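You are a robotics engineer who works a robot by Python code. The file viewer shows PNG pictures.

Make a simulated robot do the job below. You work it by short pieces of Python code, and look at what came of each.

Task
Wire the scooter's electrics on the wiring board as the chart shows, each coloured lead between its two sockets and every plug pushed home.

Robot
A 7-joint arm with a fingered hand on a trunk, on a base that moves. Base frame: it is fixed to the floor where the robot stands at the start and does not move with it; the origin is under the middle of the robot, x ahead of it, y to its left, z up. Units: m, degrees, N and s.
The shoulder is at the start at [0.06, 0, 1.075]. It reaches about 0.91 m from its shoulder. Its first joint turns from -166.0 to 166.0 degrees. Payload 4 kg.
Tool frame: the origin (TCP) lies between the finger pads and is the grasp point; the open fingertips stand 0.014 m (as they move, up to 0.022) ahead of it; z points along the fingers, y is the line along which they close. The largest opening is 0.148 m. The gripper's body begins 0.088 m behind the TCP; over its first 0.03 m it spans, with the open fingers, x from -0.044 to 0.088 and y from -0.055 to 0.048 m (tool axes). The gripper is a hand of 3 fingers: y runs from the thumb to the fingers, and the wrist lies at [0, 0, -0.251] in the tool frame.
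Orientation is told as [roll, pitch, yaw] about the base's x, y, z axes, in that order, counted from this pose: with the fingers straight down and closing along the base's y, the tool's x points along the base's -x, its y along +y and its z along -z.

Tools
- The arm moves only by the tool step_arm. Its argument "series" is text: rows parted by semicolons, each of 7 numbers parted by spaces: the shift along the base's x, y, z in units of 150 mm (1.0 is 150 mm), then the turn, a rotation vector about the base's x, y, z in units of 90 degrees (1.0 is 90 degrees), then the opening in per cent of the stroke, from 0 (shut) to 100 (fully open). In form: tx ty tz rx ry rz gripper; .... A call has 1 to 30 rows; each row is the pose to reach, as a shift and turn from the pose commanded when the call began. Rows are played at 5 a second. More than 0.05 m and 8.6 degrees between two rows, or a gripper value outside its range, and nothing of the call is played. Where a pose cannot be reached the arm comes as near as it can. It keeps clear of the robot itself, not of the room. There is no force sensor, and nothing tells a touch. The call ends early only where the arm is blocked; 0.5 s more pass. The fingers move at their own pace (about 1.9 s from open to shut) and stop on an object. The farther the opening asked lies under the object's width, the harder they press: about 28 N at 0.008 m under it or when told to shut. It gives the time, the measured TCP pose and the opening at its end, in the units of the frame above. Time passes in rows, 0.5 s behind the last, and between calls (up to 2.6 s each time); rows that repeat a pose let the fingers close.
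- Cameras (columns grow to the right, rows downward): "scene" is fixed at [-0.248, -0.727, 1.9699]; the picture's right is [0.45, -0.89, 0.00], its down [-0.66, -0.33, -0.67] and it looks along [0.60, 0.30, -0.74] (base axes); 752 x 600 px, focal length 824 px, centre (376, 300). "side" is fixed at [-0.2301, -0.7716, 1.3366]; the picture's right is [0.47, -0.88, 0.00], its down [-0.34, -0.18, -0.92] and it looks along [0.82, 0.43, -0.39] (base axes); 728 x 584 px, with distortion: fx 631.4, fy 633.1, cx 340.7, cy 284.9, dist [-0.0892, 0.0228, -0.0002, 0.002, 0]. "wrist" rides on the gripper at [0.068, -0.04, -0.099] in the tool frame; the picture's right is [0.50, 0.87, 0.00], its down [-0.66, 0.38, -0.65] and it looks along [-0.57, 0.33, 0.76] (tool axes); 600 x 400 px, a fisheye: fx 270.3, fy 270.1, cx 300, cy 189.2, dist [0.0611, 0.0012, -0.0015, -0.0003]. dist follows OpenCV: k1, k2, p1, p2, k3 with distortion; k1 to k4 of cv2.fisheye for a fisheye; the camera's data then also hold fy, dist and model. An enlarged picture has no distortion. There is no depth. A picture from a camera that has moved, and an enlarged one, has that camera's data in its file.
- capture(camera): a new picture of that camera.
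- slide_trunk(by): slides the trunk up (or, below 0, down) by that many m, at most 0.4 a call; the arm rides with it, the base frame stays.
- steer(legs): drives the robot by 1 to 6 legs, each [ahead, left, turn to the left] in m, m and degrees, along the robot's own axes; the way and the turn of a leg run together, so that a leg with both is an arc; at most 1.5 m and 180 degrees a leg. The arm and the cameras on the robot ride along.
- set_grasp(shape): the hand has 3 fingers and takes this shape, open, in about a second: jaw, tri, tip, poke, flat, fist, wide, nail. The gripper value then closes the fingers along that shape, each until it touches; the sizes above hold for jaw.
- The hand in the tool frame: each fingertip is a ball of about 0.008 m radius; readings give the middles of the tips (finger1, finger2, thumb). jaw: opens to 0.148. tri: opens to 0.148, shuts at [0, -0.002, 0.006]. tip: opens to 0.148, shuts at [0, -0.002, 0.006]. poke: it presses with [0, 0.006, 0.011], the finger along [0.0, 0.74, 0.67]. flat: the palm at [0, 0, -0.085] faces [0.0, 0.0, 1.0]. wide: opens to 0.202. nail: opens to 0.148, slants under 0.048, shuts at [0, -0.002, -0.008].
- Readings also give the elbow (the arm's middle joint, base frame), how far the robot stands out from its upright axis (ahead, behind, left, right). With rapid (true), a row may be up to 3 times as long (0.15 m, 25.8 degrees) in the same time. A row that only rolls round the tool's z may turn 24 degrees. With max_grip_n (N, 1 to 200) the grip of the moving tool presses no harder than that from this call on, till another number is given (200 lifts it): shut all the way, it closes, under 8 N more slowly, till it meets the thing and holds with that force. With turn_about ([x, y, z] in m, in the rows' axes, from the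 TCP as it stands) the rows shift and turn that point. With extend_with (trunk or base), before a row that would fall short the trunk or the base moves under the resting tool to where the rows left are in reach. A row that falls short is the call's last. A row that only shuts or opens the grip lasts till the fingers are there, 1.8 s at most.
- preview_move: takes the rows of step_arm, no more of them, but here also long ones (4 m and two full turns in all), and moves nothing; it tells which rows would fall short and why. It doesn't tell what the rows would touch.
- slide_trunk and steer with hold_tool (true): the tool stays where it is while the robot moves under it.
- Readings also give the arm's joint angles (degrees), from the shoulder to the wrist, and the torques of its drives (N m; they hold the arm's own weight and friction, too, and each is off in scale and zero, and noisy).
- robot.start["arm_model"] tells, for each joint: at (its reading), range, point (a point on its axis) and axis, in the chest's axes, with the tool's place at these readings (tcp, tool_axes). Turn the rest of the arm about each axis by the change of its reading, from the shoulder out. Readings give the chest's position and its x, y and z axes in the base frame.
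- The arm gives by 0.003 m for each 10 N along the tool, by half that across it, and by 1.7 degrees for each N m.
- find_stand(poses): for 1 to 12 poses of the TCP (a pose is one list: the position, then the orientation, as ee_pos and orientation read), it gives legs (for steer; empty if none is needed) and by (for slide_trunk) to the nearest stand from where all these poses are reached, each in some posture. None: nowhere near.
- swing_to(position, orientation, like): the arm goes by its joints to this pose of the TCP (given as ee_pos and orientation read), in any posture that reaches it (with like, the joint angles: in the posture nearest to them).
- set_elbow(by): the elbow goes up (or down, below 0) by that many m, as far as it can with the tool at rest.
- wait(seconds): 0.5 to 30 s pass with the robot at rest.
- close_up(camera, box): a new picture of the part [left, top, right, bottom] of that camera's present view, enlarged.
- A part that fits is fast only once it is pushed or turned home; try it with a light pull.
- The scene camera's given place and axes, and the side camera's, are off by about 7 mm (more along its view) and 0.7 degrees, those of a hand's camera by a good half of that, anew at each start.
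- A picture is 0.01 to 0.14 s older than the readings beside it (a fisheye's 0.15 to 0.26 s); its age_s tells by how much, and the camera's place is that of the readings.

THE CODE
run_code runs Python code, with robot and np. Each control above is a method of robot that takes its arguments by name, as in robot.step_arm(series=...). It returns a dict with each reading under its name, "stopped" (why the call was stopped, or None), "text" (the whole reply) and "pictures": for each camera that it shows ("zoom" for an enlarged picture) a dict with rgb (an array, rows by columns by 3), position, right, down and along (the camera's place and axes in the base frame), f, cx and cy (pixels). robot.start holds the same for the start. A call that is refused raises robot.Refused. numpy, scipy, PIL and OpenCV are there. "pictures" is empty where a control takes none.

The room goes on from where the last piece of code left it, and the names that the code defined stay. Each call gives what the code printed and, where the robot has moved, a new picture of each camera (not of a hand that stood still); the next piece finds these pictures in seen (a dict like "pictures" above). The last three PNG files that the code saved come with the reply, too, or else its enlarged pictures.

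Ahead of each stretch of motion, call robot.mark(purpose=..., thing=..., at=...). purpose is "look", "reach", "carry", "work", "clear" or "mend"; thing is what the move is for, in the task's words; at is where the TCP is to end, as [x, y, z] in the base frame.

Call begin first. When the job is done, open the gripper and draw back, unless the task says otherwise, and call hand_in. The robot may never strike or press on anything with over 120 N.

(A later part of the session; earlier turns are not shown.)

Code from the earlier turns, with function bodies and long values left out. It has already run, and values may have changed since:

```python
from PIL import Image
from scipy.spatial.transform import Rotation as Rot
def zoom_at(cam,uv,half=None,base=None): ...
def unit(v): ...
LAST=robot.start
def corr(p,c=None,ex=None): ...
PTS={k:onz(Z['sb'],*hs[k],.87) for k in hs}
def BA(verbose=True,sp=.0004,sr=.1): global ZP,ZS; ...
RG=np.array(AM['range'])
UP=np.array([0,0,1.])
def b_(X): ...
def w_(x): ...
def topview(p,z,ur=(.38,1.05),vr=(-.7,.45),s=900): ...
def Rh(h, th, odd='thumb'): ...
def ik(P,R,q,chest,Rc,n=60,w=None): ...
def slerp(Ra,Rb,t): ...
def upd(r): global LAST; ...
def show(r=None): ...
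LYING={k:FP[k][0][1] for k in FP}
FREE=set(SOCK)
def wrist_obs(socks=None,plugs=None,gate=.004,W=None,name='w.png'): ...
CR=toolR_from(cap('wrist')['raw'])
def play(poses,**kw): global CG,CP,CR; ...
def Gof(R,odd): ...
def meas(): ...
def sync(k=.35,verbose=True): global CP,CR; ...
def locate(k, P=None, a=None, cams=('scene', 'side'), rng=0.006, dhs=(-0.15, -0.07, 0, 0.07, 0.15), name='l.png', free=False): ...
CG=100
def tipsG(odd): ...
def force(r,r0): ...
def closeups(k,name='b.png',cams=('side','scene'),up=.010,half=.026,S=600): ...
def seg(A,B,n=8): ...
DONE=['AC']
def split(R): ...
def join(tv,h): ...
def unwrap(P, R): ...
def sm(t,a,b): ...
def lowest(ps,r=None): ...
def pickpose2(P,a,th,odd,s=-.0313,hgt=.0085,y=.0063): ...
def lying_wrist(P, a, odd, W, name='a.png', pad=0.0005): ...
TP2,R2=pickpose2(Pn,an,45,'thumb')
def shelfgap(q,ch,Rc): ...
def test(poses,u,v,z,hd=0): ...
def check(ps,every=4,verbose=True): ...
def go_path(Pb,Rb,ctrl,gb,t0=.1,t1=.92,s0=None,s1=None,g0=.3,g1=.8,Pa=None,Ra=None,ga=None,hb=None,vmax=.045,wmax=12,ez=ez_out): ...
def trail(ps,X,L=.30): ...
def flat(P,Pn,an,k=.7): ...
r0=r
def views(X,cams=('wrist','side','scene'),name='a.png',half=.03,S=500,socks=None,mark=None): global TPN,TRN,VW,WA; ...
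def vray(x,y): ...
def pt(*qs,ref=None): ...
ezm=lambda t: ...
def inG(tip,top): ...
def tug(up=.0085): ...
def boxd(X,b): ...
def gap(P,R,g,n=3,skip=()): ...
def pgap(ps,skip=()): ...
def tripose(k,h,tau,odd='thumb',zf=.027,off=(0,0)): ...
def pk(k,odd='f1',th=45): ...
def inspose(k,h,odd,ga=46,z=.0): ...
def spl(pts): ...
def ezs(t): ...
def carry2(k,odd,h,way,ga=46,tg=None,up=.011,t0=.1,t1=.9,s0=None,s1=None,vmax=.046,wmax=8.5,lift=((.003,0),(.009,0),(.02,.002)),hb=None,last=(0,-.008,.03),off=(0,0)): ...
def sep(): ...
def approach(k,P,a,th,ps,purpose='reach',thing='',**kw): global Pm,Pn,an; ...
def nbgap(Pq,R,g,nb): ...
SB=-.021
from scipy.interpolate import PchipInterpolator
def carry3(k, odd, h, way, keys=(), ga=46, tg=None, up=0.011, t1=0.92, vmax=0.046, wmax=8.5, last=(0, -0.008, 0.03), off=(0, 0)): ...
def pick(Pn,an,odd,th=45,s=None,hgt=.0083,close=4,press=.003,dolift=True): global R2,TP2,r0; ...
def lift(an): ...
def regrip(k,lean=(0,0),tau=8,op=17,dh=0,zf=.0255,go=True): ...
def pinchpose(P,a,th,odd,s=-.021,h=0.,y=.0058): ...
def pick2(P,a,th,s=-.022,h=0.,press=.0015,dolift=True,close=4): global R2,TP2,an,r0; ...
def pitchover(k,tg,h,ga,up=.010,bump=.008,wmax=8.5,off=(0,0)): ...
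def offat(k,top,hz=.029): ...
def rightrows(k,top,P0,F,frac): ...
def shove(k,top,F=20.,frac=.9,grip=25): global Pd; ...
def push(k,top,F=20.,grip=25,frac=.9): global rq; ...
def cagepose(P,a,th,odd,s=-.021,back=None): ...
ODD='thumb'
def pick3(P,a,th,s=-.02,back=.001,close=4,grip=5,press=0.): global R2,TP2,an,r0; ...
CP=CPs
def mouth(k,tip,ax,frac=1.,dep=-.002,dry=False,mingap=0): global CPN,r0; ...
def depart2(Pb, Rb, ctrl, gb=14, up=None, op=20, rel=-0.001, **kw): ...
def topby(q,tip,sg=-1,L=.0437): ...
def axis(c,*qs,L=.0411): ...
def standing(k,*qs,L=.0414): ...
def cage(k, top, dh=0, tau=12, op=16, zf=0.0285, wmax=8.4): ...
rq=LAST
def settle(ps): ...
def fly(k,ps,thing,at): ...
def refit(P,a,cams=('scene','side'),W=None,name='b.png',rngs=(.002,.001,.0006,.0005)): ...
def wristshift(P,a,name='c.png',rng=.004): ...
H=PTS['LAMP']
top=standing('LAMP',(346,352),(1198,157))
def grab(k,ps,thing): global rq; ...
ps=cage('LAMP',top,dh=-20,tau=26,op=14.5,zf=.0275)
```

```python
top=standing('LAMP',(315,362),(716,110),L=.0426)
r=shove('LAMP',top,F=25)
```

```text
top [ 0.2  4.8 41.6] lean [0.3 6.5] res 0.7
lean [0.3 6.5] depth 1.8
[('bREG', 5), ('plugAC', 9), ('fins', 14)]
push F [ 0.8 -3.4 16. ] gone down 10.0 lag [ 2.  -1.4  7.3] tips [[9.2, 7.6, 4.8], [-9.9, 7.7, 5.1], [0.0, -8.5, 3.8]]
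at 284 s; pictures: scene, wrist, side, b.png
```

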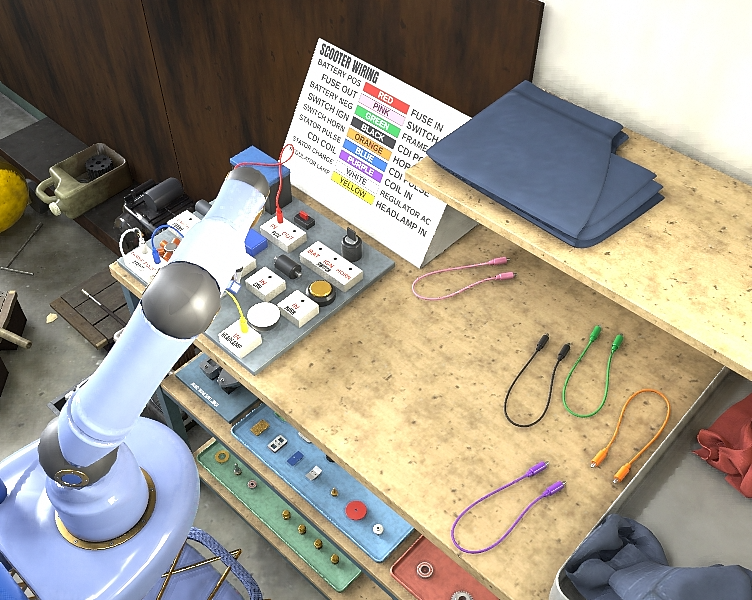

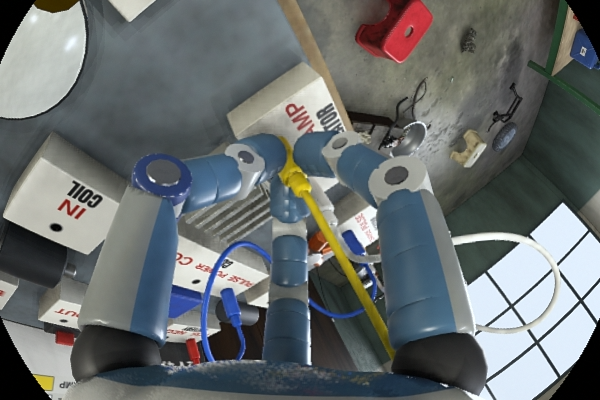

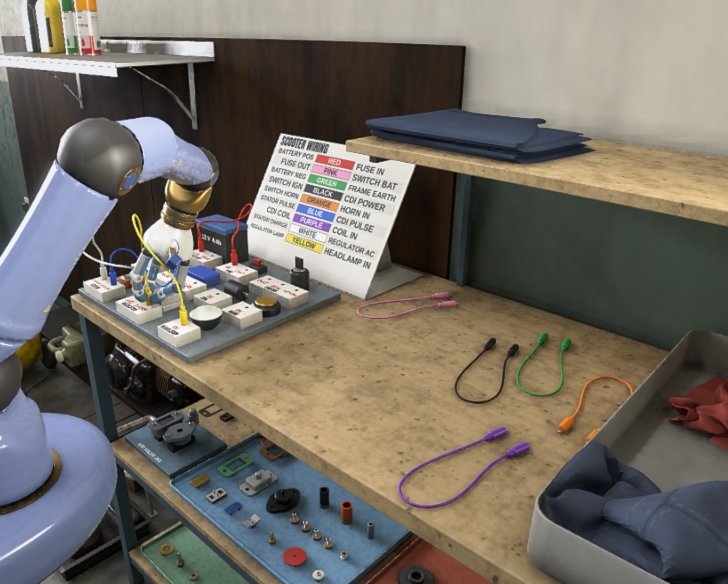

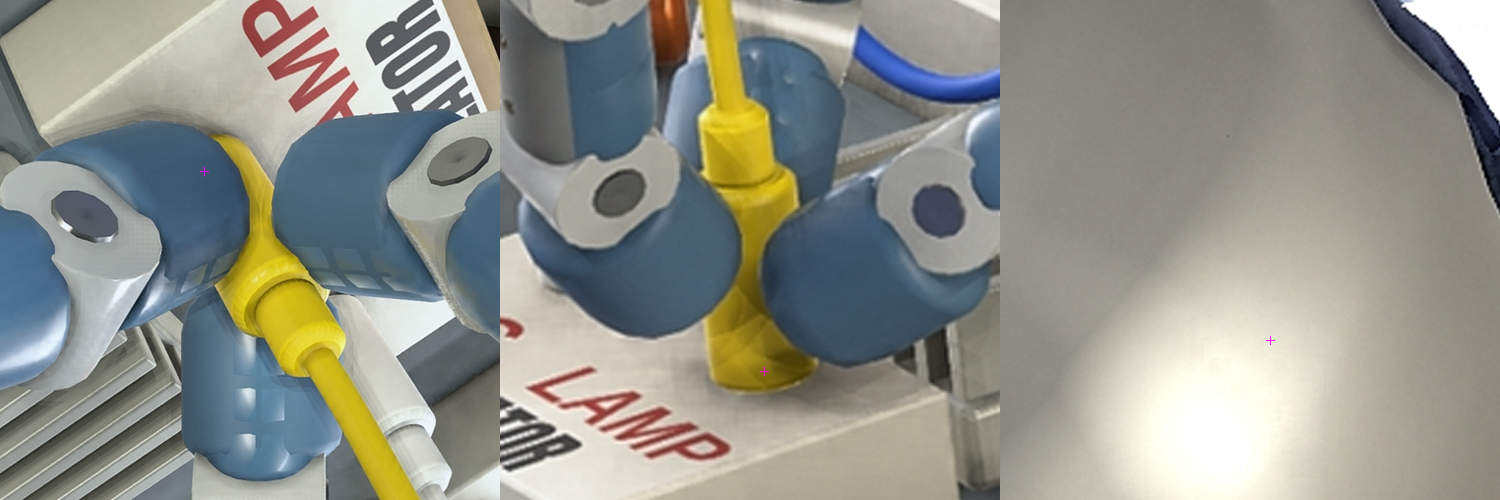

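```python
tug(.0105)
views(H+UP*.016,cams=('wrist','side'),half=.03,mark=H,name='b.png')
im=topview(corr(zoom_at('scene',(545,400),205)),ZP,(.42,1.05),(-.68,-.02),s=1500); Image.fromarray(im).save('a.png')
```

```text
pull F [ 2.3 -3.1 -6.9] rose 1.1 lag [-0.  -1.4 -2.1]
at 285 s; pictures: scene, wrist, side, b.png, a.png
```

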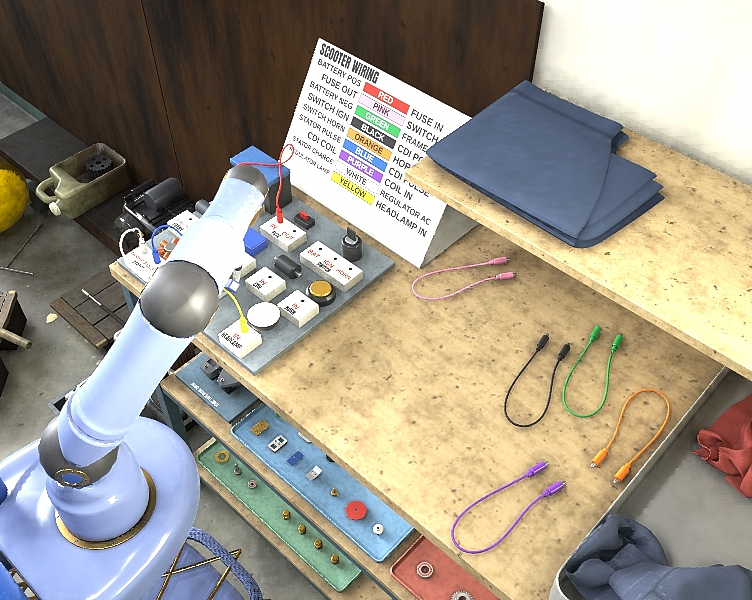

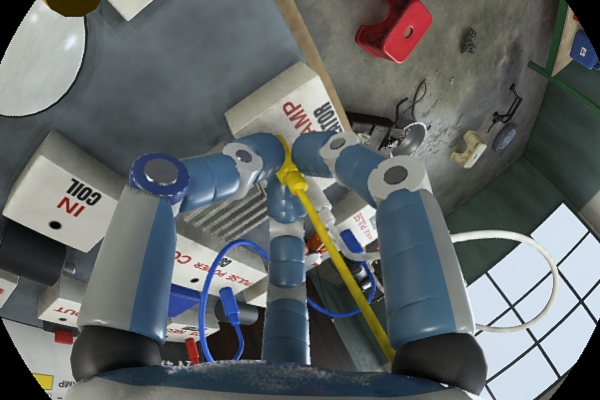

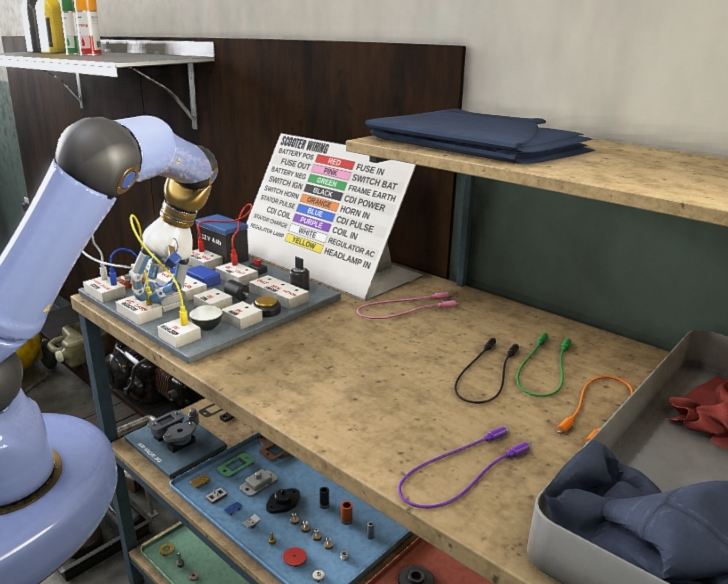

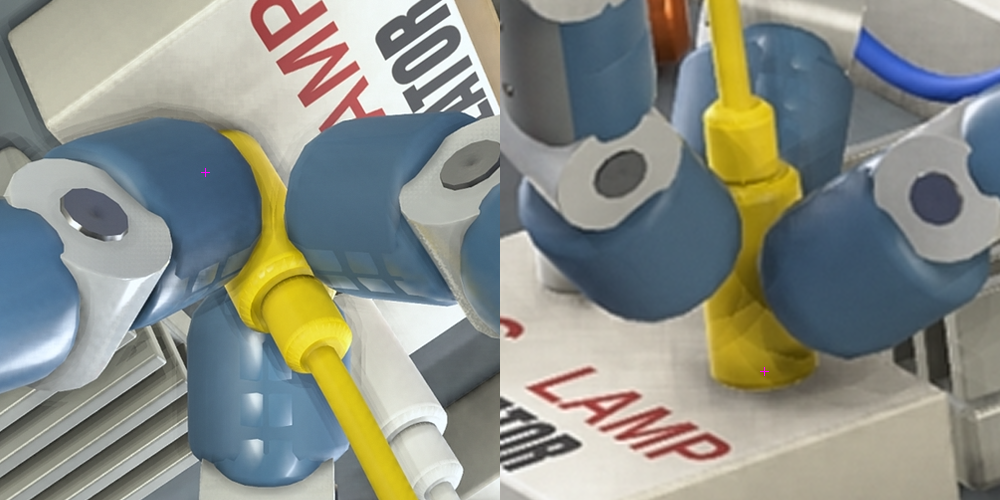

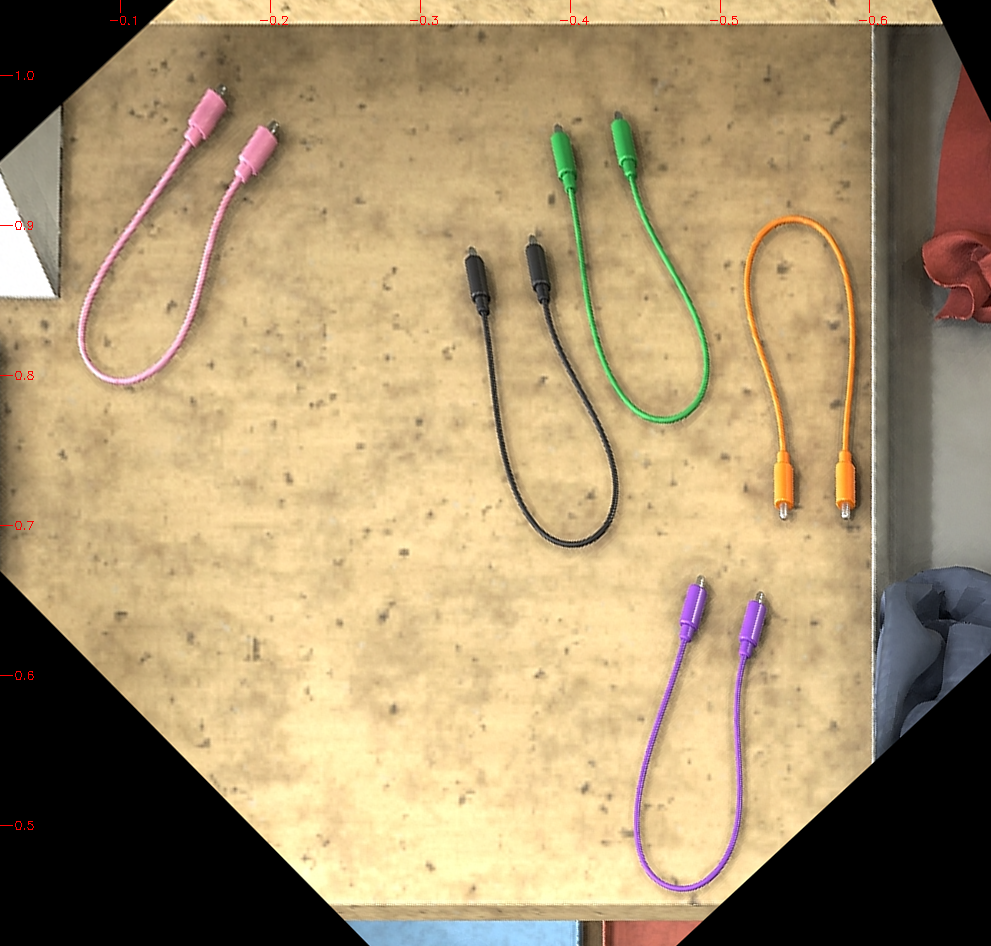

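```python
G1,ag1=locate('green1',free=True,name='b.png')
poses={'green1':pk('green1'),'BNEG':inspose('BNEG',160,'f1'),'EARTH':inspose('EARTH',-150,'thumb'),'EARTHb':inspose('EARTH',-230,'thumb'),'pink2':pk('pink2'),'FOUT':inspose('FOUT',170,'f1'),'black1':pk('black1'),'purple1':pk('purple1'),'CPOWER':inspose('CPOWER',-100,'thumb')}
for u,v,z in ((.125,-.16,.914),(.125,-.16,.87),(.125,-.13,.914)):
    print(u,v,z); test(poses,u,v,z)
print(LAST['stands out'],LAST['robot x, y, heading'])
```

```text
green1 front(b) [ 0.9577 -0.3933  0.8253] hd 11.9 pitch 0.2 0.14 182
0.125 -0.16 0.914
  green1     [30 63 15 38 19 45 11] 0.0 shelf 0.056
  BNEG       [-59  62 -18  31 -29  74 -43] 0.0 shelf 0.39
  EARTH      [-72  30 -22  91 -26  20  49] 0.0 shelf 0.402
  EARTHb     [-67  73 -19  11 -25 107 102] 0.065 shelf 0.456
  pink2      [-14  56 -18  53 -21  39 114] 0.0 shelf 0.048
  FOUT       [-61  34 -24  85 -37  40 -41] 0.0 shelf 0.289
  black1     [38 42 23 81 25 23  4] 0.0 shelf 0.078
  purple1    [ 82  25  45 118  44   6 -13] 0.0 shelf 0.229
  CPOWER     [ -6  24  26 102  47  35 -87] 0.0 shelf 0.171
0.125 -0.16 0.87
  green1     [29 63 13 30 18 52 15] 0.0 shelf 0.057
  BNEG       [-56  67 -17  13 -28  85 -50] 0.002 shelf 0.392
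  EARTH      [-69  27 -17  87 -25  27  45] 0.0 shelf 0.399
  EARTHb     [-67  70 -19  10 -26 109  99] 0.075 shelf 0.464
  pink2      [-13  54 -16  48 -21  45 111] 0.0 shelf 0.053
  FOUT       [-59  31 -21  81 -36  45 -46] 0.0 shelf 0.289
  black1     [36 38 20 78 25 29  8] 0.0 shelf 0.078
  purple1    [ 71  16  31 115  48  16 -11] 0.0 shelf 0.229
  CPOWER     [ -9  20  22  98  44  41 -81] 0.0 shelf 0.171
0.125 -0.13 0.914
  green1     [30 70 14 23 19 53 12] 0.0 shelf 0.057
  BNEG       [-60  54 -19  49 -31  65 -39] 0.0 shelf 0.4
  EARTH      [-72  27 -23  97 -27  17  49] 0.0 shelf 0.405
  EARTHb     [-65  75 -18   6 -27 110  99] 0.044 shelf 0.464
  pink2      [-11  55 -17  54 -20  37 111] 0.0 shelf 0.047
  FOUT       [-60  31 -25  91 -39  36 -41] 0.0 shelf 0.289
  black1     [40 44 23 77 25 27  2] 0.0 shelf 0.078
  purple1    [ 80  27  40 113  42   9 -13] 0.0 shelf 0.229
  CPOWER     [ -2  22  26 105  49  38 -92] 0.0 shelf 0.171
[0.538, 0.349, 0.331, 0.301] [0.0992, -0.0143, -16.0]
at 285 s; pictures: b.png
```

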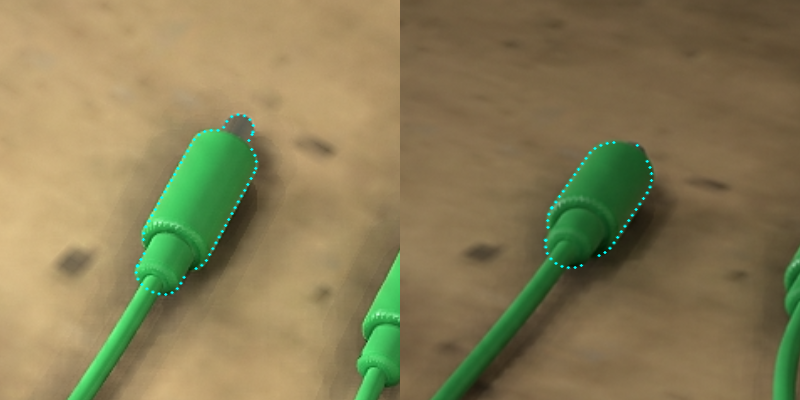

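```python
def sim(ps,q,ch,Rc_,every=5):
    es=[];gs=[];mg=[]
    for i,(P,R,g) in enumerate(ps):
        q,e,el=ik(P,R,q,ch,Rc_,15); es.append(e); gs.append(shelfgap(q,ch,Rc_)); mg.append(np.minimum(q-RG[:,0],RG[:,1]-q).min())
        if i%every==every-1 or i==len(ps)-1: print('  ',i,np.round(q).astype(int),np.round(b_(P),3),'elbow',np.round(b_(el),2),round(gs[-1],3))
    print('rows',len(ps),'ik err',round(max(es),4),'shelf gap',round(min(gs),3),'joint margin',round(min(mg))); return q
class At:
    def __init__(s,P,R,g=None): s.n=(P,R,g)
    def __enter__(s):
        global CP,CR,CG
        s.o=(CP,CR,CG); CP,CR=s.n[0].copy(),s.n[1].copy(); CG=CG if s.n[2] is None else s.n[2]
    def __exit__(s,*a):
        global CP,CR,CG
        CP,CR,CG=s.o
ag1f=unit(ag1*[1,1,0]); G1f=np.r_[G1[:2],ZP]
TG,RG1=pickpose2(G1f,ag1f,45,'f1',s=SB,hgt=.0083)
Rm=join(split(Rh(0,22))[0],-125); Pm_=w_([.66,.03,.985])
ps1=depart2(Pm_,Rm,[],gb=14,rel=-.002,t0=.15,t1=1,s0=.15,s1=1); q=sim(ps1,np.array(LAST['joint angles']),np.array(LAST['chest position']),np.array(LAST['chest axes']).T); pgap(ps1)
sh=w_([.025,-.174,0]); ch=np.array(LAST['chest position'])+sh; Rc_=np.array(LAST['chest axes']).T
with At(Pm_+sh,Rm,14): ps2=go_path(TG+UP*.03,RG1,[(.80,-.30,.95),(.90,-.395,.90)],14,t0=0,t1=.7,s0=0,s1=.85,wmax=8.5,ez=ezm,hb=12-240)
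q=sim(ps2,q,ch,Rc_)
with At(TG+UP*.024,RG1,4):
    ps3=carry3('BNEG','f1',160,[(.84,-.385,.905),(.70,-.27,.93),(.665,-.05,.945),(.69,.17,.955)],keys=[(.25,35,42),(.5,75,32),(.72,115,5)],ga=44,tg=np.array([0,-.0135,.029]),last=(-.012,-.012,.025),up=.008)
q=sim(ps3,q,ch,Rc_); pgap(ps3); trail(ps3,w_([.93,-.44,ZP]))
```

```text
4 [ 46  31  77  96  -7  84 -90] [0.511 0.152 0.936] elbow [ 0.31 -0.09  1.2 ] 0.193
   9 [ 49  20  74  92  -6  83 -77] [0.541 0.127 0.977] elbow [ 0.27 -0.06  1.23] 0.205
   14 [ 50  12  64  93 -12  67 -51] [0.621 0.061 0.989] elbow [ 0.24 -0.03  1.24] 0.171
   17 [ 48  13  59  93 -17  59 -40] [0.66  0.03  0.985] elbow [ 0.25 -0.04  1.24] 0.136
rows 18 ik err 0.0002 shelf gap 0.136 joint margin 28
least gap ('bREG', 5) at row 0 of 18 [5, 7, 10, 19, 41, 50, 61, 73, 86, 92, 96, 102, 106, 108, 111, 113, 111, 110]
   4 [ 48  27  49  85 -17  47 -22] [ 0.773 -0.255  0.954] elbow [ 0.32 -0.27  1.2 ] 0.015
   9 [45 44 41 68 -9 40 -2] [ 0.861 -0.348  0.915] elbow [ 0.38 -0.32  1.14] 0.001
   14 [38 58 34 46 -2 44 21] [ 0.92  -0.392  0.88 ] elbow [ 0.44 -0.33  1.07] 0.013
   18 [35 64 33 34 -3 48 20] [ 0.938 -0.397  0.866] elbow [ 0.46 -0.32  1.03] 0.027
rows 19 ik err 0.0001 shelf gap -0.0 joint margin 32
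   4 [44 56 38 51  0 46 15] [ 0.892 -0.396  0.883] elbow [ 0.41 -0.35  1.08] 0.015
   9 [56 46 46 69  4 47  6] [ 0.818 -0.376  0.911] elbow [ 0.35 -0.36  1.13] 0.035
   14 [67 37 55 85  8 48 -4] [ 0.749 -0.329  0.924] elbow [ 0.3  -0.35  1.17] 0.07
   19 [ 73  31  62  94  10  52 -11] [ 0.696 -0.263  0.93 ] elbow [ 0.27 -0.33  1.19] 0.09
   24 [ 67  30  66  95   7  60 -14] [ 0.67  -0.183  0.936] elbow [ 0.29 -0.31  1.2 ] 0.081
   29 [ 54  31  66  90   1  66 -14] [ 0.664 -0.099  0.941] elbow [ 0.32 -0.29  1.2 ] 0.056
   34 [ 31  34  62  78 -13  77 -10] [ 0.667 -0.014  0.948] elbow [ 0.38 -0.24  1.18] 0.029
   39 [  3  42  56  57 -29  93 -13] [0.676 0.07  0.955] elbow [ 0.43 -0.15  1.15] 0.105
   44 [-15  43  51  57 -50  89 -24] [0.688 0.154 0.956] elbow [ 0.42 -0.07  1.15] 0.231
   49 [-31  46  43  58 -72  84 -28] [0.7   0.23  0.946] elbow [ 0.4  -0.    1.13] 0.308
   54 [-41  58  40  39 -77  87 -34] [0.714 0.279 0.926] elbow [0.4  0.05 1.07] 0.337
   59 [-46  65  39  26 -78  87 -38] [0.726 0.295 0.899] elbow [0.39 0.08 1.03] 0.357
   60 [-46  66  38  25 -78  87 -39] [0.728 0.296 0.896] elbow [0.39 0.08 1.02] 0.36
rows 61 ik err 0.0002 shelf gap 0.015 joint margin 20
least gap ('lid', 0) at row 60 of 61 [143, 142, 142, 142, 142, 143, 146, 150, 155, 161, 169, 177, 186, 195, 205, 215, 225, 236, 235, 227, 220, 212, 202, 188, 174, 160, 148, 136, 123, 111, 100, 91, 85, 80, 77, 77, 79, 80, 81, 80, 79, 80, 79, 78, 77, 67, 60, 55, 51, 43, 37, 32, 28, 24, 20, 15, 11, 7, 4, 2, 0]
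other boot ends near [0.728 0.002] heading -90
at 285 s; pictures: none, as the robot has not moved
```

```python
for h in (170,180,190,200,210,225):
    R=Rh(h,-44,'f1'); T=PTS['BNEG']-UP*.003-Gof(R,'f1')@np.array([0,-.0135,.029]); T2,R2_=tripose('BNEG',h,33,'f1')
    print(h,gap(T,R,4,n=4),gap(T,R,14,n=3),'| tripod',gap(T2,R2_,14,n=2),gap(T2-UP*.008,R2_,0,n=2))
```

```text
170 [('plugBPOS', 1), ('bBATT', 2), ('lid', 8), ('battery', 9)] [('bBATT', -1), ('plugBPOS', 0), ('lid', 5)] | tripod [('lid', -6), ('battery', -4)] [('battery', -1), ('plugBPOS', -1)]
180 [('plugBPOS', 2), ('bBATT', 2), ('battery', 12), ('lid', 12)] [('bBATT', -1), ('plugBPOS', 0), ('lid', 10)] | tripod [('lid', 0), ('plugBPOS', 0)] [('plugBPOS', -3), ('bBATT', 1)]
190 [('bBATT', 2), ('plugBPOS', 5), ('battery', 10), ('lid', 12)] [('bBATT', -1), ('plugBPOS', 2), ('battery', 7)] | tripod [('lid', -2), ('plugBPOS', -1)] [('plugBPOS', -3), ('bBATT', 1)]
200 [('bBATT', 2), ('lid', 7), ('plugBPOS', 8), ('battery', 9)] [('bBATT', -1), ('lid', 3), ('battery', 4)] | tripod [('lid', -8), ('battery', -4)] [('lid', -4), ('plugBPOS', -2)]
210 [('lid', 2), ('bBATT', 2), ('battery', 5), ('cdi', 6)] [('lid', -3), ('bBATT', -2), ('battery', 1)] | tripod [('lid', -11), ('battery', -9)] [('lid', -11), ('battery', -6)]
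225 [('lid', -8), ('battery', -3), ('bBATT', 4), ('cdi', 8)] [('lid', -11), ('battery', -8), ('bBATT', 0)] | tripod [('lid', -11), ('battery', -11)] [('lid', -12), ('battery', -11)]
at 285 s; pictures: none, as the robot has not moved
```

```python
def retime(f,vmax=.044,wmax=8.3,ramp=2.5,N=300):
    ts=np.linspace(0,1,N); S=[f(t) for t in ts]
    c=np.array([max(np.linalg.norm(a[0]-b[0])/vmax,np.degrees(Rot.from_matrix(a[1]@b[1].T).magnitude())/wmax) for a,b in zip(S,S[1:])])
    c=np.maximum(c,np.convolve(np.pad(c,20,mode='edge'),np.ones(41)/41,'valid')); C=np.r_[0,np.cumsum(c)]
    n=int(np.ceil(C[-1]+ramp))
    while True:
        i=np.arange(n)+.5; v=np.minimum(1,np.minimum(i/ramp,(n-i)/(ramp+.7))); 
        if v.sum()>=C[-1]: break
        n+=1
    s=np.cumsum(v)/v.sum()*C[-1]; return [f(np.interp(x,C,ts)) for x in s]
def route(way,keys,Pb,Rb,gb=None,odd=None,t1=.93,g0=.3,g1=.8,**kw):
    # TCP through the way points; keys (t, heading of the odd finger, tilt)
    odd=odd or ODD; Pa,Ra,ga=CP.copy(),CR.copy(),CG; gb=ga if gb is None else gb
    c,L=spl([Pa]+[w_(x) for x in way]+[Pb]); ts=[0]+[x[0] for x in keys]+[t1,1]; Rs=[Ra]+[Rh(x[1],x[2],odd) for x in keys]+[Rb,Rb]
    Y=np.array([np.r_[unwrap(c(t),R)] for t,R in zip(ts,Rs)]); I=PchipInterpolator(ts,Y)
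    return retime(lambda t:(c(t),join(I(t)[:3],I(t)[3]),ga+(gb-ga)*sm(t,g0,g1)),**kw)
def hoverpose(k,h,ga,tg,up=.008,odd=None):
    odd=odd or ODD; R=Rh(h,-ga,odd); return PTS[k]+UP*up-Gof(R,odd)@tg,R
LASTs=LAST; LAST=dict(LAST); LAST['chest position']=ch.tolist()
Rm=join(split(Rh(0,30))[0],-135); Pm_=w_([.66,.03,.975])
with At(Pm_+sh,Rm,14): ps2=route([(.79,-.29,.905),(.885,-.385,.872)],[(.62,25,50)],TG+UP*.024,RG1,odd='f1')
LAST=LASTs
ps1=depart2(Pm_,Rm,[],gb=14,rel=-.002,t0=.15,t1=1,s0=.15,s1=1); q=sim(ps1,np.array(LAST['joint angles']),np.array(LAST['chest position']),np.array(LAST['chest axes']).T); pgap(ps1)
q=sim(ps2,q,ch,Rc_,3); pgap(ps2); print(lowest(ps2))
LAST=dict(LAST); LAST['chest position']=ch.tolist()
with At(TG+UP*.024,RG1,4):
    Pb,Rb=hoverpose('BNEG',185,43,np.array([0,-.0135,.029]),odd='f1')
    ps3=route([(.84,-.39,.885),(.70,-.28,.915),(.665,-.05,.93),(.685,.16,.945),tuple(b_(Pb)+[-.014,-.016,.024])],[(.2,28,45),(.42,58,40),(.62,80,28),(.8,130,0)],Pb,Rb,odd='f1',t1=.97)
LAST=LASTs
q=sim(ps3,q,ch,Rc_,3); pgap(ps3); trail(ps3,w_([.93,-.44,ZP]),L=.33)
```

```text
4 [ 46  31  77  96  -7  84 -90] [0.511 0.152 0.936] elbow [ 0.31 -0.09  1.2 ] 0.193
   9 [ 51  20  76  94  -5  82 -79] [0.534 0.133 0.972] elbow [ 0.27 -0.06  1.23] 0.207
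   14 [ 59   5  70  99  -3  63 -57] [0.597 0.081 0.984] elbow [ 0.21 -0.    1.25] 0.201
   19 [ 57   6  64 104 -12  44 -34] [0.66  0.03  0.975] elbow [ 0.22 -0.01  1.25] 0.149
rows 20 ik err 0.0001 shelf gap 0.149 joint margin 28
least gap ('bREG', 5) at row 0 of 20 [5, 7, 10, 19, 41, 49, 58, 67, 79, 88, 91, 94, 98, 101, 101, 102, 104, 102, 100, 98]
   2 [ 61   8  63 105  -3  38 -31] [ 0.699 -0.164  0.964] elbow [ 0.25 -0.2   1.25] 0.079
   5 [ 65  16  61 106   7  30 -26] [ 0.726 -0.202  0.945] elbow [ 0.26 -0.25  1.23] 0.079
   8 [ 65  28  57 101  14  27 -18] [ 0.76  -0.25   0.922] elbow [ 0.29 -0.31  1.2 ] 0.081
   11 [58 42 47 85 17 32 -6] [ 0.817 -0.325  0.893] elbow [ 0.34 -0.35  1.15] 0.072
   14 [37 55 26 51  9 41 15] [ 0.911 -0.394  0.866] elbow [ 0.43 -0.33  1.08] 0.029
   16 [33 63 24 35  7 47 17] [ 0.938 -0.397  0.86 ] elbow [ 0.46 -0.32  1.04] 0.033
rows 17 ik err 0.0001 shelf gap 0.029 joint margin 33
least gap ('tray', 139) at row 16 of 17 [152, 155, 161, 159, 156, 156, 160, 166, 178, 194, 217, 197, 171, 152, 143, 140, 139]
[133, 128, 121, 114, 106, 99, 92, 85, 77, 70, 62, 53, 42, 33, 26, 21, 20]
   2 [46 49 33 62 12 42  5] [ 0.862 -0.395  0.88 ] elbow [ 0.39 -0.35  1.11] 0.035
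   5 [ 66  35  47  89  20  43 -13] [ 0.75  -0.339  0.905] elbow [ 0.3  -0.35  1.17] 0.091
   8 [ 70  28  57  99  21  54 -23] [ 0.68  -0.233  0.919] elbow [ 0.27 -0.32  1.2 ] 0.107
   11 [ 55  24  59  99  13  56 -16] [ 0.664 -0.105  0.926] elbow [ 0.3  -0.27  1.22] 0.08
   14 [31 30 56 85 -2 66 -7] [0.668 0.008 0.935] elbow [ 0.36 -0.23  1.2 ] 0.043
   17 [  8  37  52  68 -19  80  -9] [0.674 0.073 0.942] elbow [ 0.41 -0.16  1.17] 0.093
   20 [-12  48  48  44 -33  97 -23] [0.681 0.131 0.945] elbow [ 0.44 -0.08  1.12] 0.166
   23 [-20  49  46  42 -41  93 -39] [0.688 0.18  0.944] elbow [ 0.43 -0.04  1.12] 0.217
   26 [-20  42  46  60 -50  75 -45] [0.696 0.219 0.941] elbow [ 0.41 -0.05  1.15] 0.257
   29 [-26  41  41  70 -67  61 -44] [0.71  0.267 0.926] elbow [ 0.39 -0.03  1.15] 0.295
   32 [-30  47  39  64 -71  60 -43] [0.728 0.291 0.896] elbow [ 0.41 -0.01  1.12] 0.295
rows 33 ik err 0.0002 shelf gap 0.026 joint margin 15
least gap ('lid', 11) at row 32 of 33 [142, 140, 141, 151, 167, 186, 209, 235, 212, 174, 139, 107, 78, 63, 62, 64, 66, 66, 65, 67, 68, 69, 61, 54, 49, 47, 46, 41, 35, 26, 17, 12, 11]
other boot ends near [ 0.744 -0.032] heading -87
at 285 s; pictures: none, as the robot has not moved
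```

```python
ps1=depart2(Pm_,Rm,[],gb=14,rel=-.002,t0=.15,t1=1,s0=.15,s1=1)
robot.mark(purpose='clear',thing='yellow plug in REGULATOR LAMP',at=Pm_.tolist())
r=play(ps1); DONE.append('LAMP'); FREE.remove('LAMP'); show()
robot.mark(purpose='reach',thing='first green plug',at=TG.tolist())
r=upd(robot.steer(legs=[[.025,-.174,0]])); show(); print(r['robot x, y, heading'],r['text'][:300])
P,R,w=meas(); print(b_(P-CP-sh)*1000,np.degrees(Rot.from_matrix(R@CR.T).as_rotvec())); CP,CR=P,R
closeups('LAMP',S=400)
```

```text
t 289.7 tcp(b) [0.6603 0.03   0.9763] ori [22.1, -20.8, -64.9] open 0.0201 q [55.9, 6.0, 62.5, 103.2, -11.2, 44.4, -34.1] elbow [ 0.2168 -0.0095  1.2477] chest [0.1006 0.0129 0.9142]
tips [ 15.5   9.    6.6 -16.    9.2   6.3   0.  -18.3   6.1] tau [-0.32, -7.0, 0.4, -5.29, -0.08, -0.54, -0.02]
t 291.2 tcp(b) [ 0.6867 -0.14    0.9756] ori [22.2, -20.8, -64.7] open 0.0201 q [55.9, 6.0, 62.5, 103.3, -11.2, 44.3, -34.1] elbow [ 0.2426 -0.1847  1.2463] chest [ 0.1255 -0.159   0.9147]
tips [ 15.5   9.    6.6 -16.    9.2   6.3   0.  -18.3   6.1] tau [-0.21, -7.96, 0.46, -5.31, -0.08, -0.46, -0.02]
[0.0823, -0.1912, -15.6] time_s: 291.2
ee_pos: [0.6218, -0.3233, 0.9756]
orientation: [22.2, -20.8, -64.7]
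opening: 0.0201
shape: jaw
fingertips: [[0.0155, 0.009, 0.0066], [-0.016, 0.0092, 0.0063], [0.0, -0.0183, 0.0061]]
joint angles: [55.9, 6.0, 62.5, 103.3, -11.2, 44.3, -34.1]
joint torques: [-0.21, -7.96, 0.46, -5.31, -
[0.7766 3.0228 1.0777] [-0.0899 -0.0051  0.355 ]
at 291 s; pictures: scene, wrist, side, b.png
```

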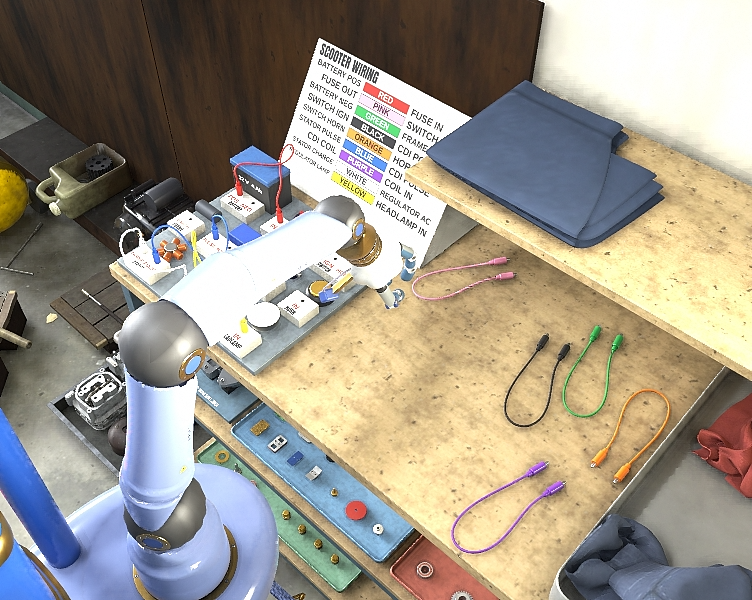

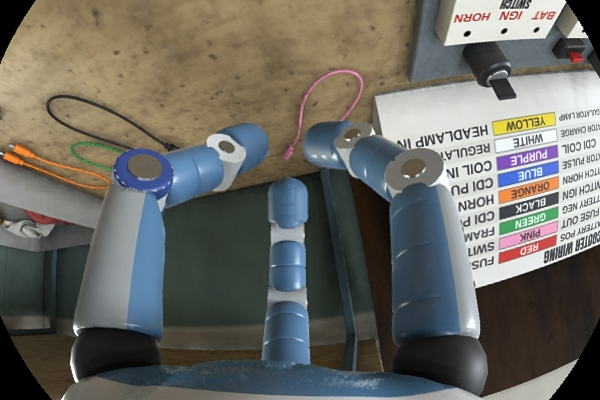

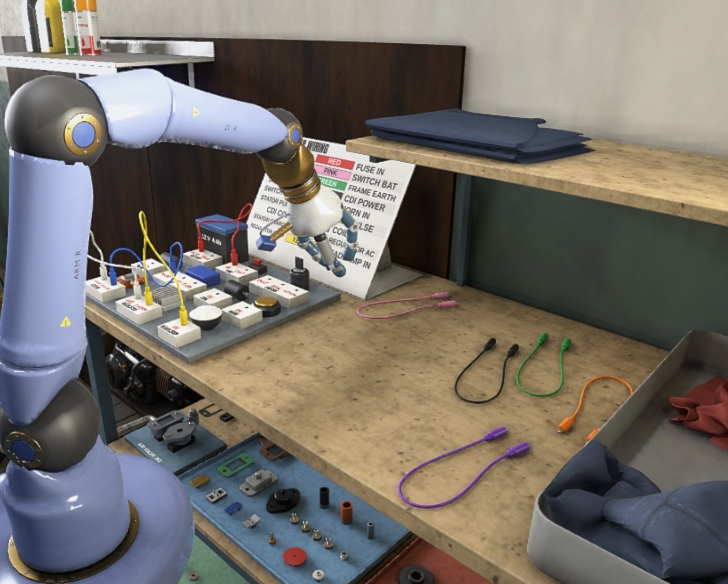

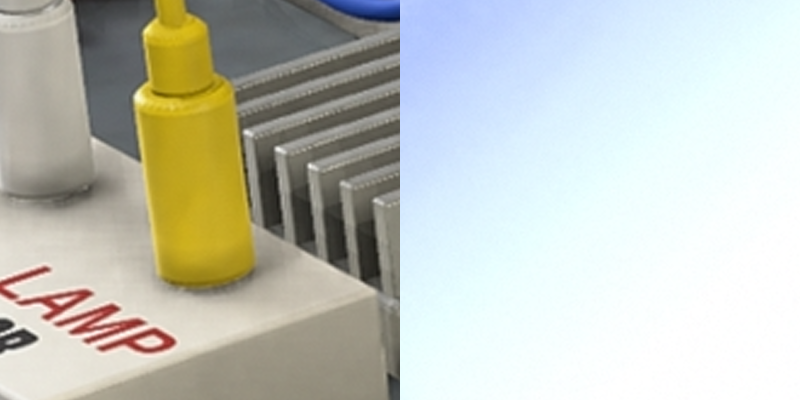

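```python
wrist_obs(socks=['SHORN','SIGN','SBAT'],plugs=[])
ODD='f1'
ps=settle(route([(.79,-.29,.905),(.885,-.385,.872)],[(.62,25,50)],TG+UP*.024,RG1)); check(ps,verbose=False)
nb=[]
for k in ('green2','black2','black1'):
    nb.append((seg(PTS[k]+LYING[k]*.013,PTS[k]-LYING[k]*.022),.006))
nb.append((seg(PTS['green2']-LYING['green2']*.022,w_([.86,-.47,ZP-.004])),.002))
print(nbgap(TG,RG1,14,nb))
r=play(ps); show(); W=sync(); Pn,an=lying_wrist(G1f,ag1f,ODD,W,name='c.png')
```

```text
SHORN 1.2 ok; SIGN 1.3 NO; SBAT 1.4 NO; 
rows 19 ik err 0.0001 shelf gap 0.029 joint margin 32 lowest [134, 130, 123, 116, 109, 102, 95, 88, 82, 75, 67, 59, 50, 41, 32, 25, 21, 20, 20]
([-5.0, 3.8, 17.2, -1.0], -2.1)
t 295.2 tcp(b) [ 0.9393 -0.398   0.8604] ori [26.3, 37.7, -144.9] open 0.0206 q [31.8, 63.7, 22.0, 33.6, 9.9, 48.4, 15.8] elbow [ 0.4608 -0.315   1.0347] chest [ 0.1257 -0.1592  0.9147]
tips [ 15.5   9.    6.6 -16.    9.2   6.3   0.  -18.3   6.1] tau [0.4, -30.82, 2.24, -5.3, 0.43, -0.54, -0.06]
err mm [ 0.3 -0.5  0.2] deg [0.02 0.14 0.04]
wrist sees it off by [1.5 0.4 0. ] turn 0.5 0.09 38
at 295 s; pictures: scene, wrist, side, c.png
```

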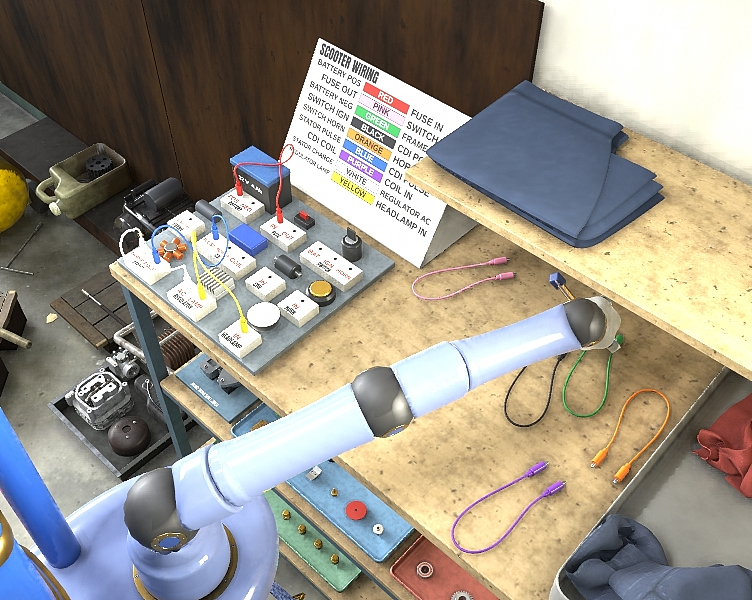

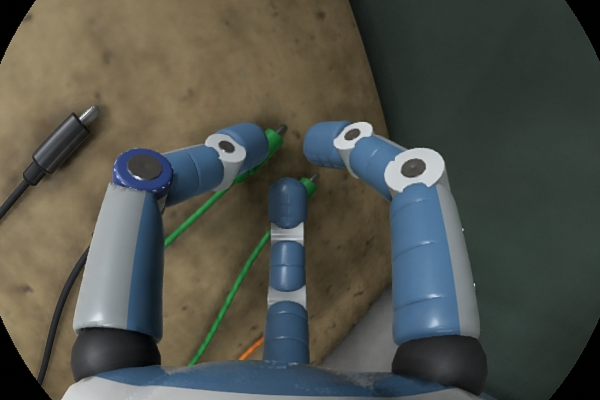

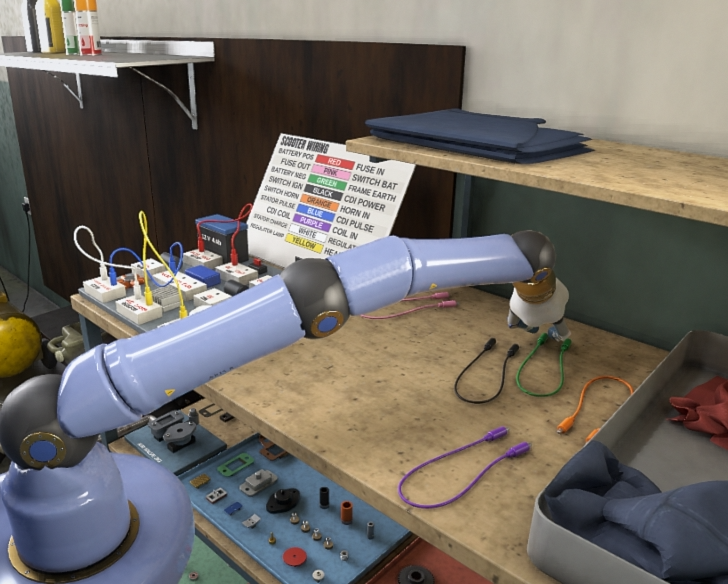

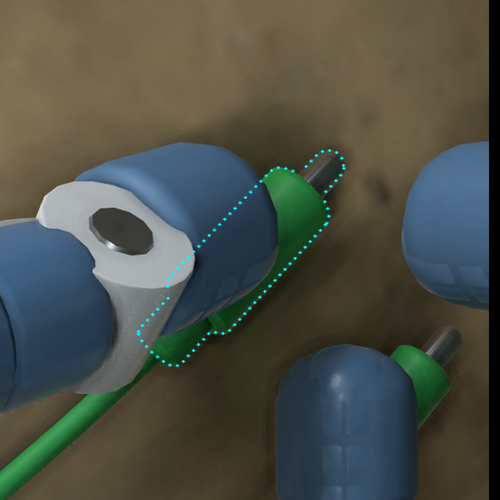

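```python
G2,ag2=PTS['green2']+LYING['green2']*.013,LYING['green2']
def nbs(P,a,cord):
    return [(seg(P,P-a*.026),.006),(seg(P-a*.026,P-a*.0347),.004),(seg(P-a*.0347,w_([cord[0],cord[1],ZP-.004])),.0018)]
nb=nbs(G2,ag2,(.88,-.462))
def yawed(P,a,dy,s=-.021):
    a2=Rot.from_euler('z',dy,degrees=True).apply(a); return P+a*s-a2*s,a2
Pm,an=flat(G1f,Pn,an)
for op in (14,12):
    for dy in (0,-5,-9):
        for th in (45,42):
            T,R=pickpose2(*yawed(Pm,an,dy),th,'f1',s=SB,hgt=.0083); print(op,dy,th,nbgap(T,R,op,nb),nbgap(T,R,8,nb)[0])
```

```text
14 0 45 ([-0.4, -3.7, -1.5], -2.1) [1.2, -0.7, 1.5]
14 0 42 ([-0.2, -3.4, -1.2], -2.0) [1.4, -0.4, 1.8]
14 -5 45 ([2.4, -1.1, 0.7], -2.1) [4.0, 1.4, 3.6]
14 -5 42 ([2.5, -0.8, 1.2], -2.0) [4.1, 1.6, 3.8]
14 -9 45 ([4.5, 1.3, 2.3], -2.1) [6.1, 3.3, 5.5]
14 -9 42 ([4.6, 1.5, 2.6], -2.0) [6.1, 3.5, 5.7]
12 0 45 ([0.2, -2.8, -0.6], -1.6) [1.2, -0.7, 1.5]
12 0 42 ([0.3, -2.4, -0.2], -1.5) [1.4, -0.4, 1.8]
12 -5 45 ([2.9, -0.3, 1.7], -1.6) [4.0, 1.4, 3.6]
12 -5 42 ([3.0, -0.0, 2.2], -1.5) [4.1, 1.6, 3.8]
12 -9 45 ([5.1, 1.9, 3.4], -1.6) [6.1, 3.3, 5.5]
12 -9 42 ([5.2, 2.1, 3.7], -1.5) [6.1, 3.5, 5.7]
at 295 s; pictures: none, as the robot has not moved
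```

```python
def pick4(P,a,th=45,dy=0,op=13,hgt=.0083,close=4,press=.003,s=None,dolift=True):
    global TP2,R2,r0,an
    s=SB if s is None else s; TP2,R2=pickpose2(*yawed(P,a,dy,s),th,ODD,s=s,hgt=hgt); P0=CP.copy(); r0=LAST; an=a
    ps=[(TP2+UP*.013+(P0-TP2)*[.25,.25,0],slerp(CR,R2,.8),op),(TP2+UP*.005,R2,op),(TP2+UP*.001,R2,op),(TP2,R2,close),(TP2,R2,close)]+([(TP2-UP*press,R2,close)] if press else [])
    r=play(ps,max_grip_n=5); print('tcp-cmd',np.round(b_(np.array(r['ee_pos'])-CP)*1000,1),'F',force(r,r0),'tips',tipsG(ODD),'open',r['opening'],'sep',round(sep(),1))
    views(P-a*.018,name='b.png')
    if dolift and sep()>22.6:
        lift(a); views(CP+Gof(CR,ODD)@np.array([0,-.004,.016]),half=.032)
pick4(Pm,an,45,dy=-3,op=13)
```

```text
tcp-cmd [0.6 0.3 2.8] F [-2.3  2.8  8.9] tips [[-0.2, -7.5, 3.2], [13.4, 4.8, 6.3], [-9.5, 5.5, 4.5]] open 0.0115 sep 23.0
lifted: tips [[0.5, -10.2, 4.0], [11.1, 6.1, 5.6], [-10.7, 6.4, 5.6]] open 0.0113 sep 21.8
at 298 s; pictures: scene, wrist, side, b.png, a.png
```

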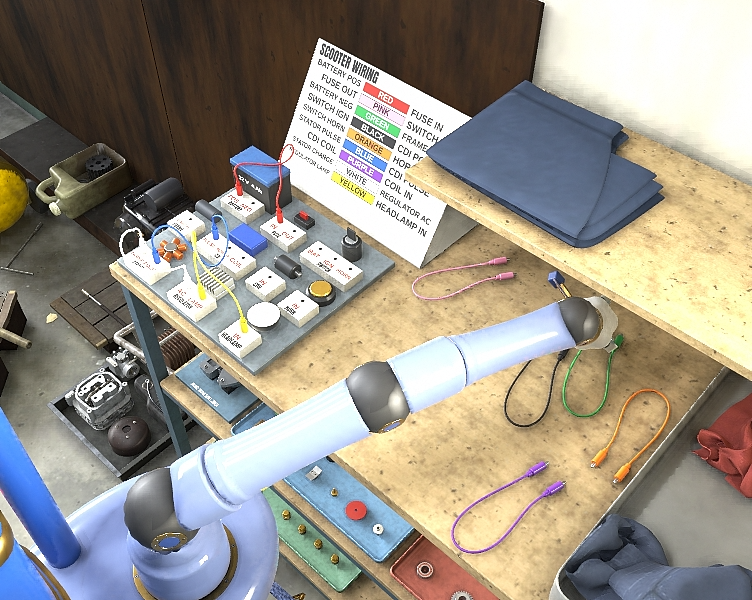

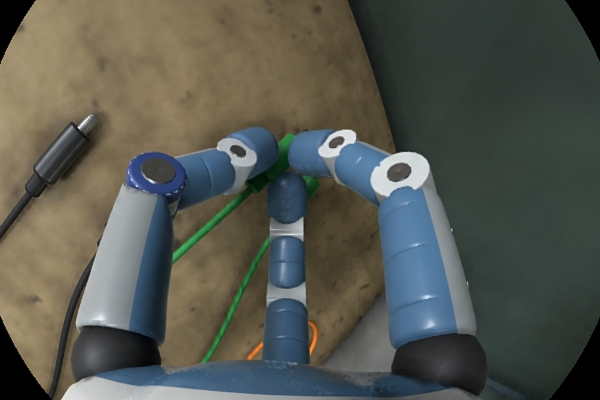

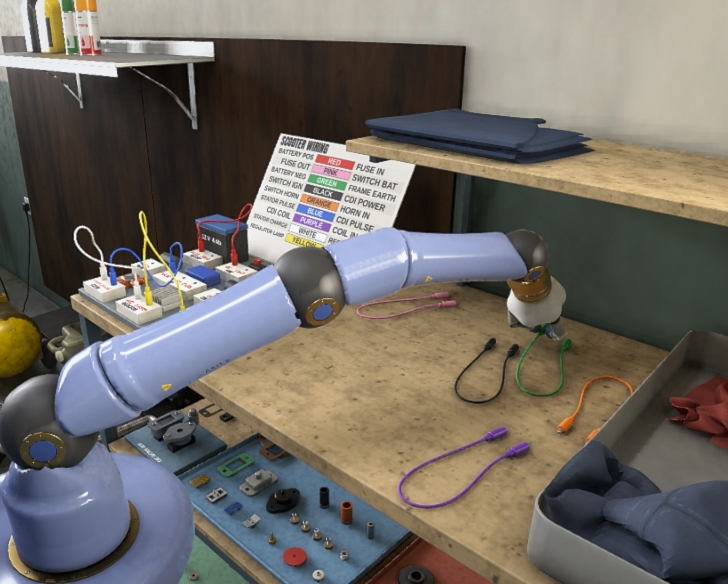

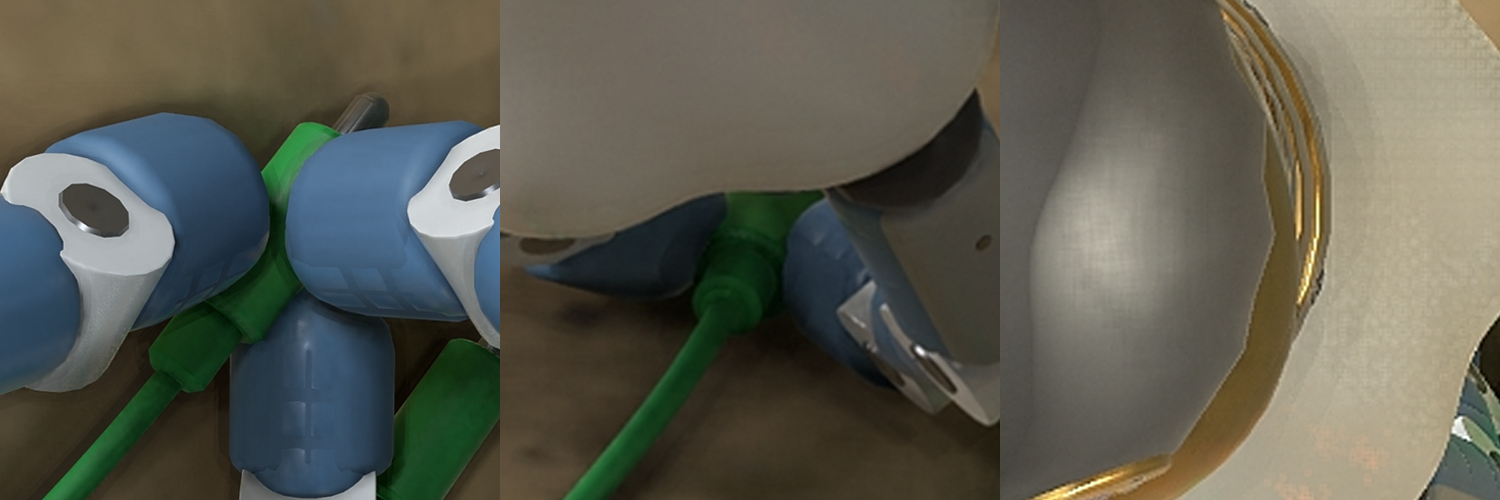

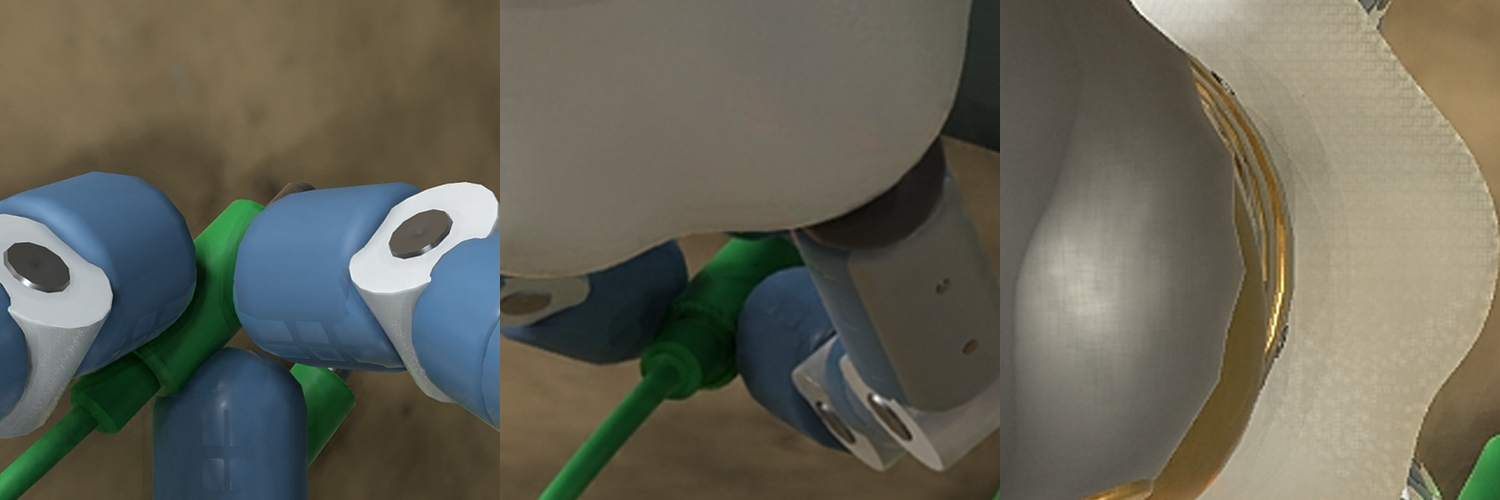

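```python
top=pt((93,408),(667,372))
o,d=vray(300,195); w=o-top; b=w@d; disc=b*b-(w@w-.0411**2)
for sg in (-1,1):
    c=o+d*(-b+sg*np.sqrt(max(disc,0))); tip=c+unit(c-top)*.0026; t,al=inG(tip,top); y0=t[1]+(t[2]-.0055)*np.tan(np.radians(al)); print('h',round((y0-.0062)*np.cos(np.radians(al))*1000,1), 'pitch',np.degrees(np.arcsin(unit(tip-top)[2])))
print(tipsG(ODD))
```

```text
point [ 921.8 -400.5  846.4] miss [1.1 1.1]
tip in hand [-16.3 -20.4  -4. ] alpha 96.5 beta -20.3 len 43.7
h -6.4 pitch 47.20930838122461
tip in hand [  0.7 -11.8  30.2] alpha 47.3 beta 2.4 len 43.7
h 6.0 pitch 2.2209559796619205
[[0.5, -10.2, 4.0], [11.1, 6.1, 5.6], [-10.7, 6.4, 5.6]]
at 298 s; pictures: none, as the robot has not moved
```

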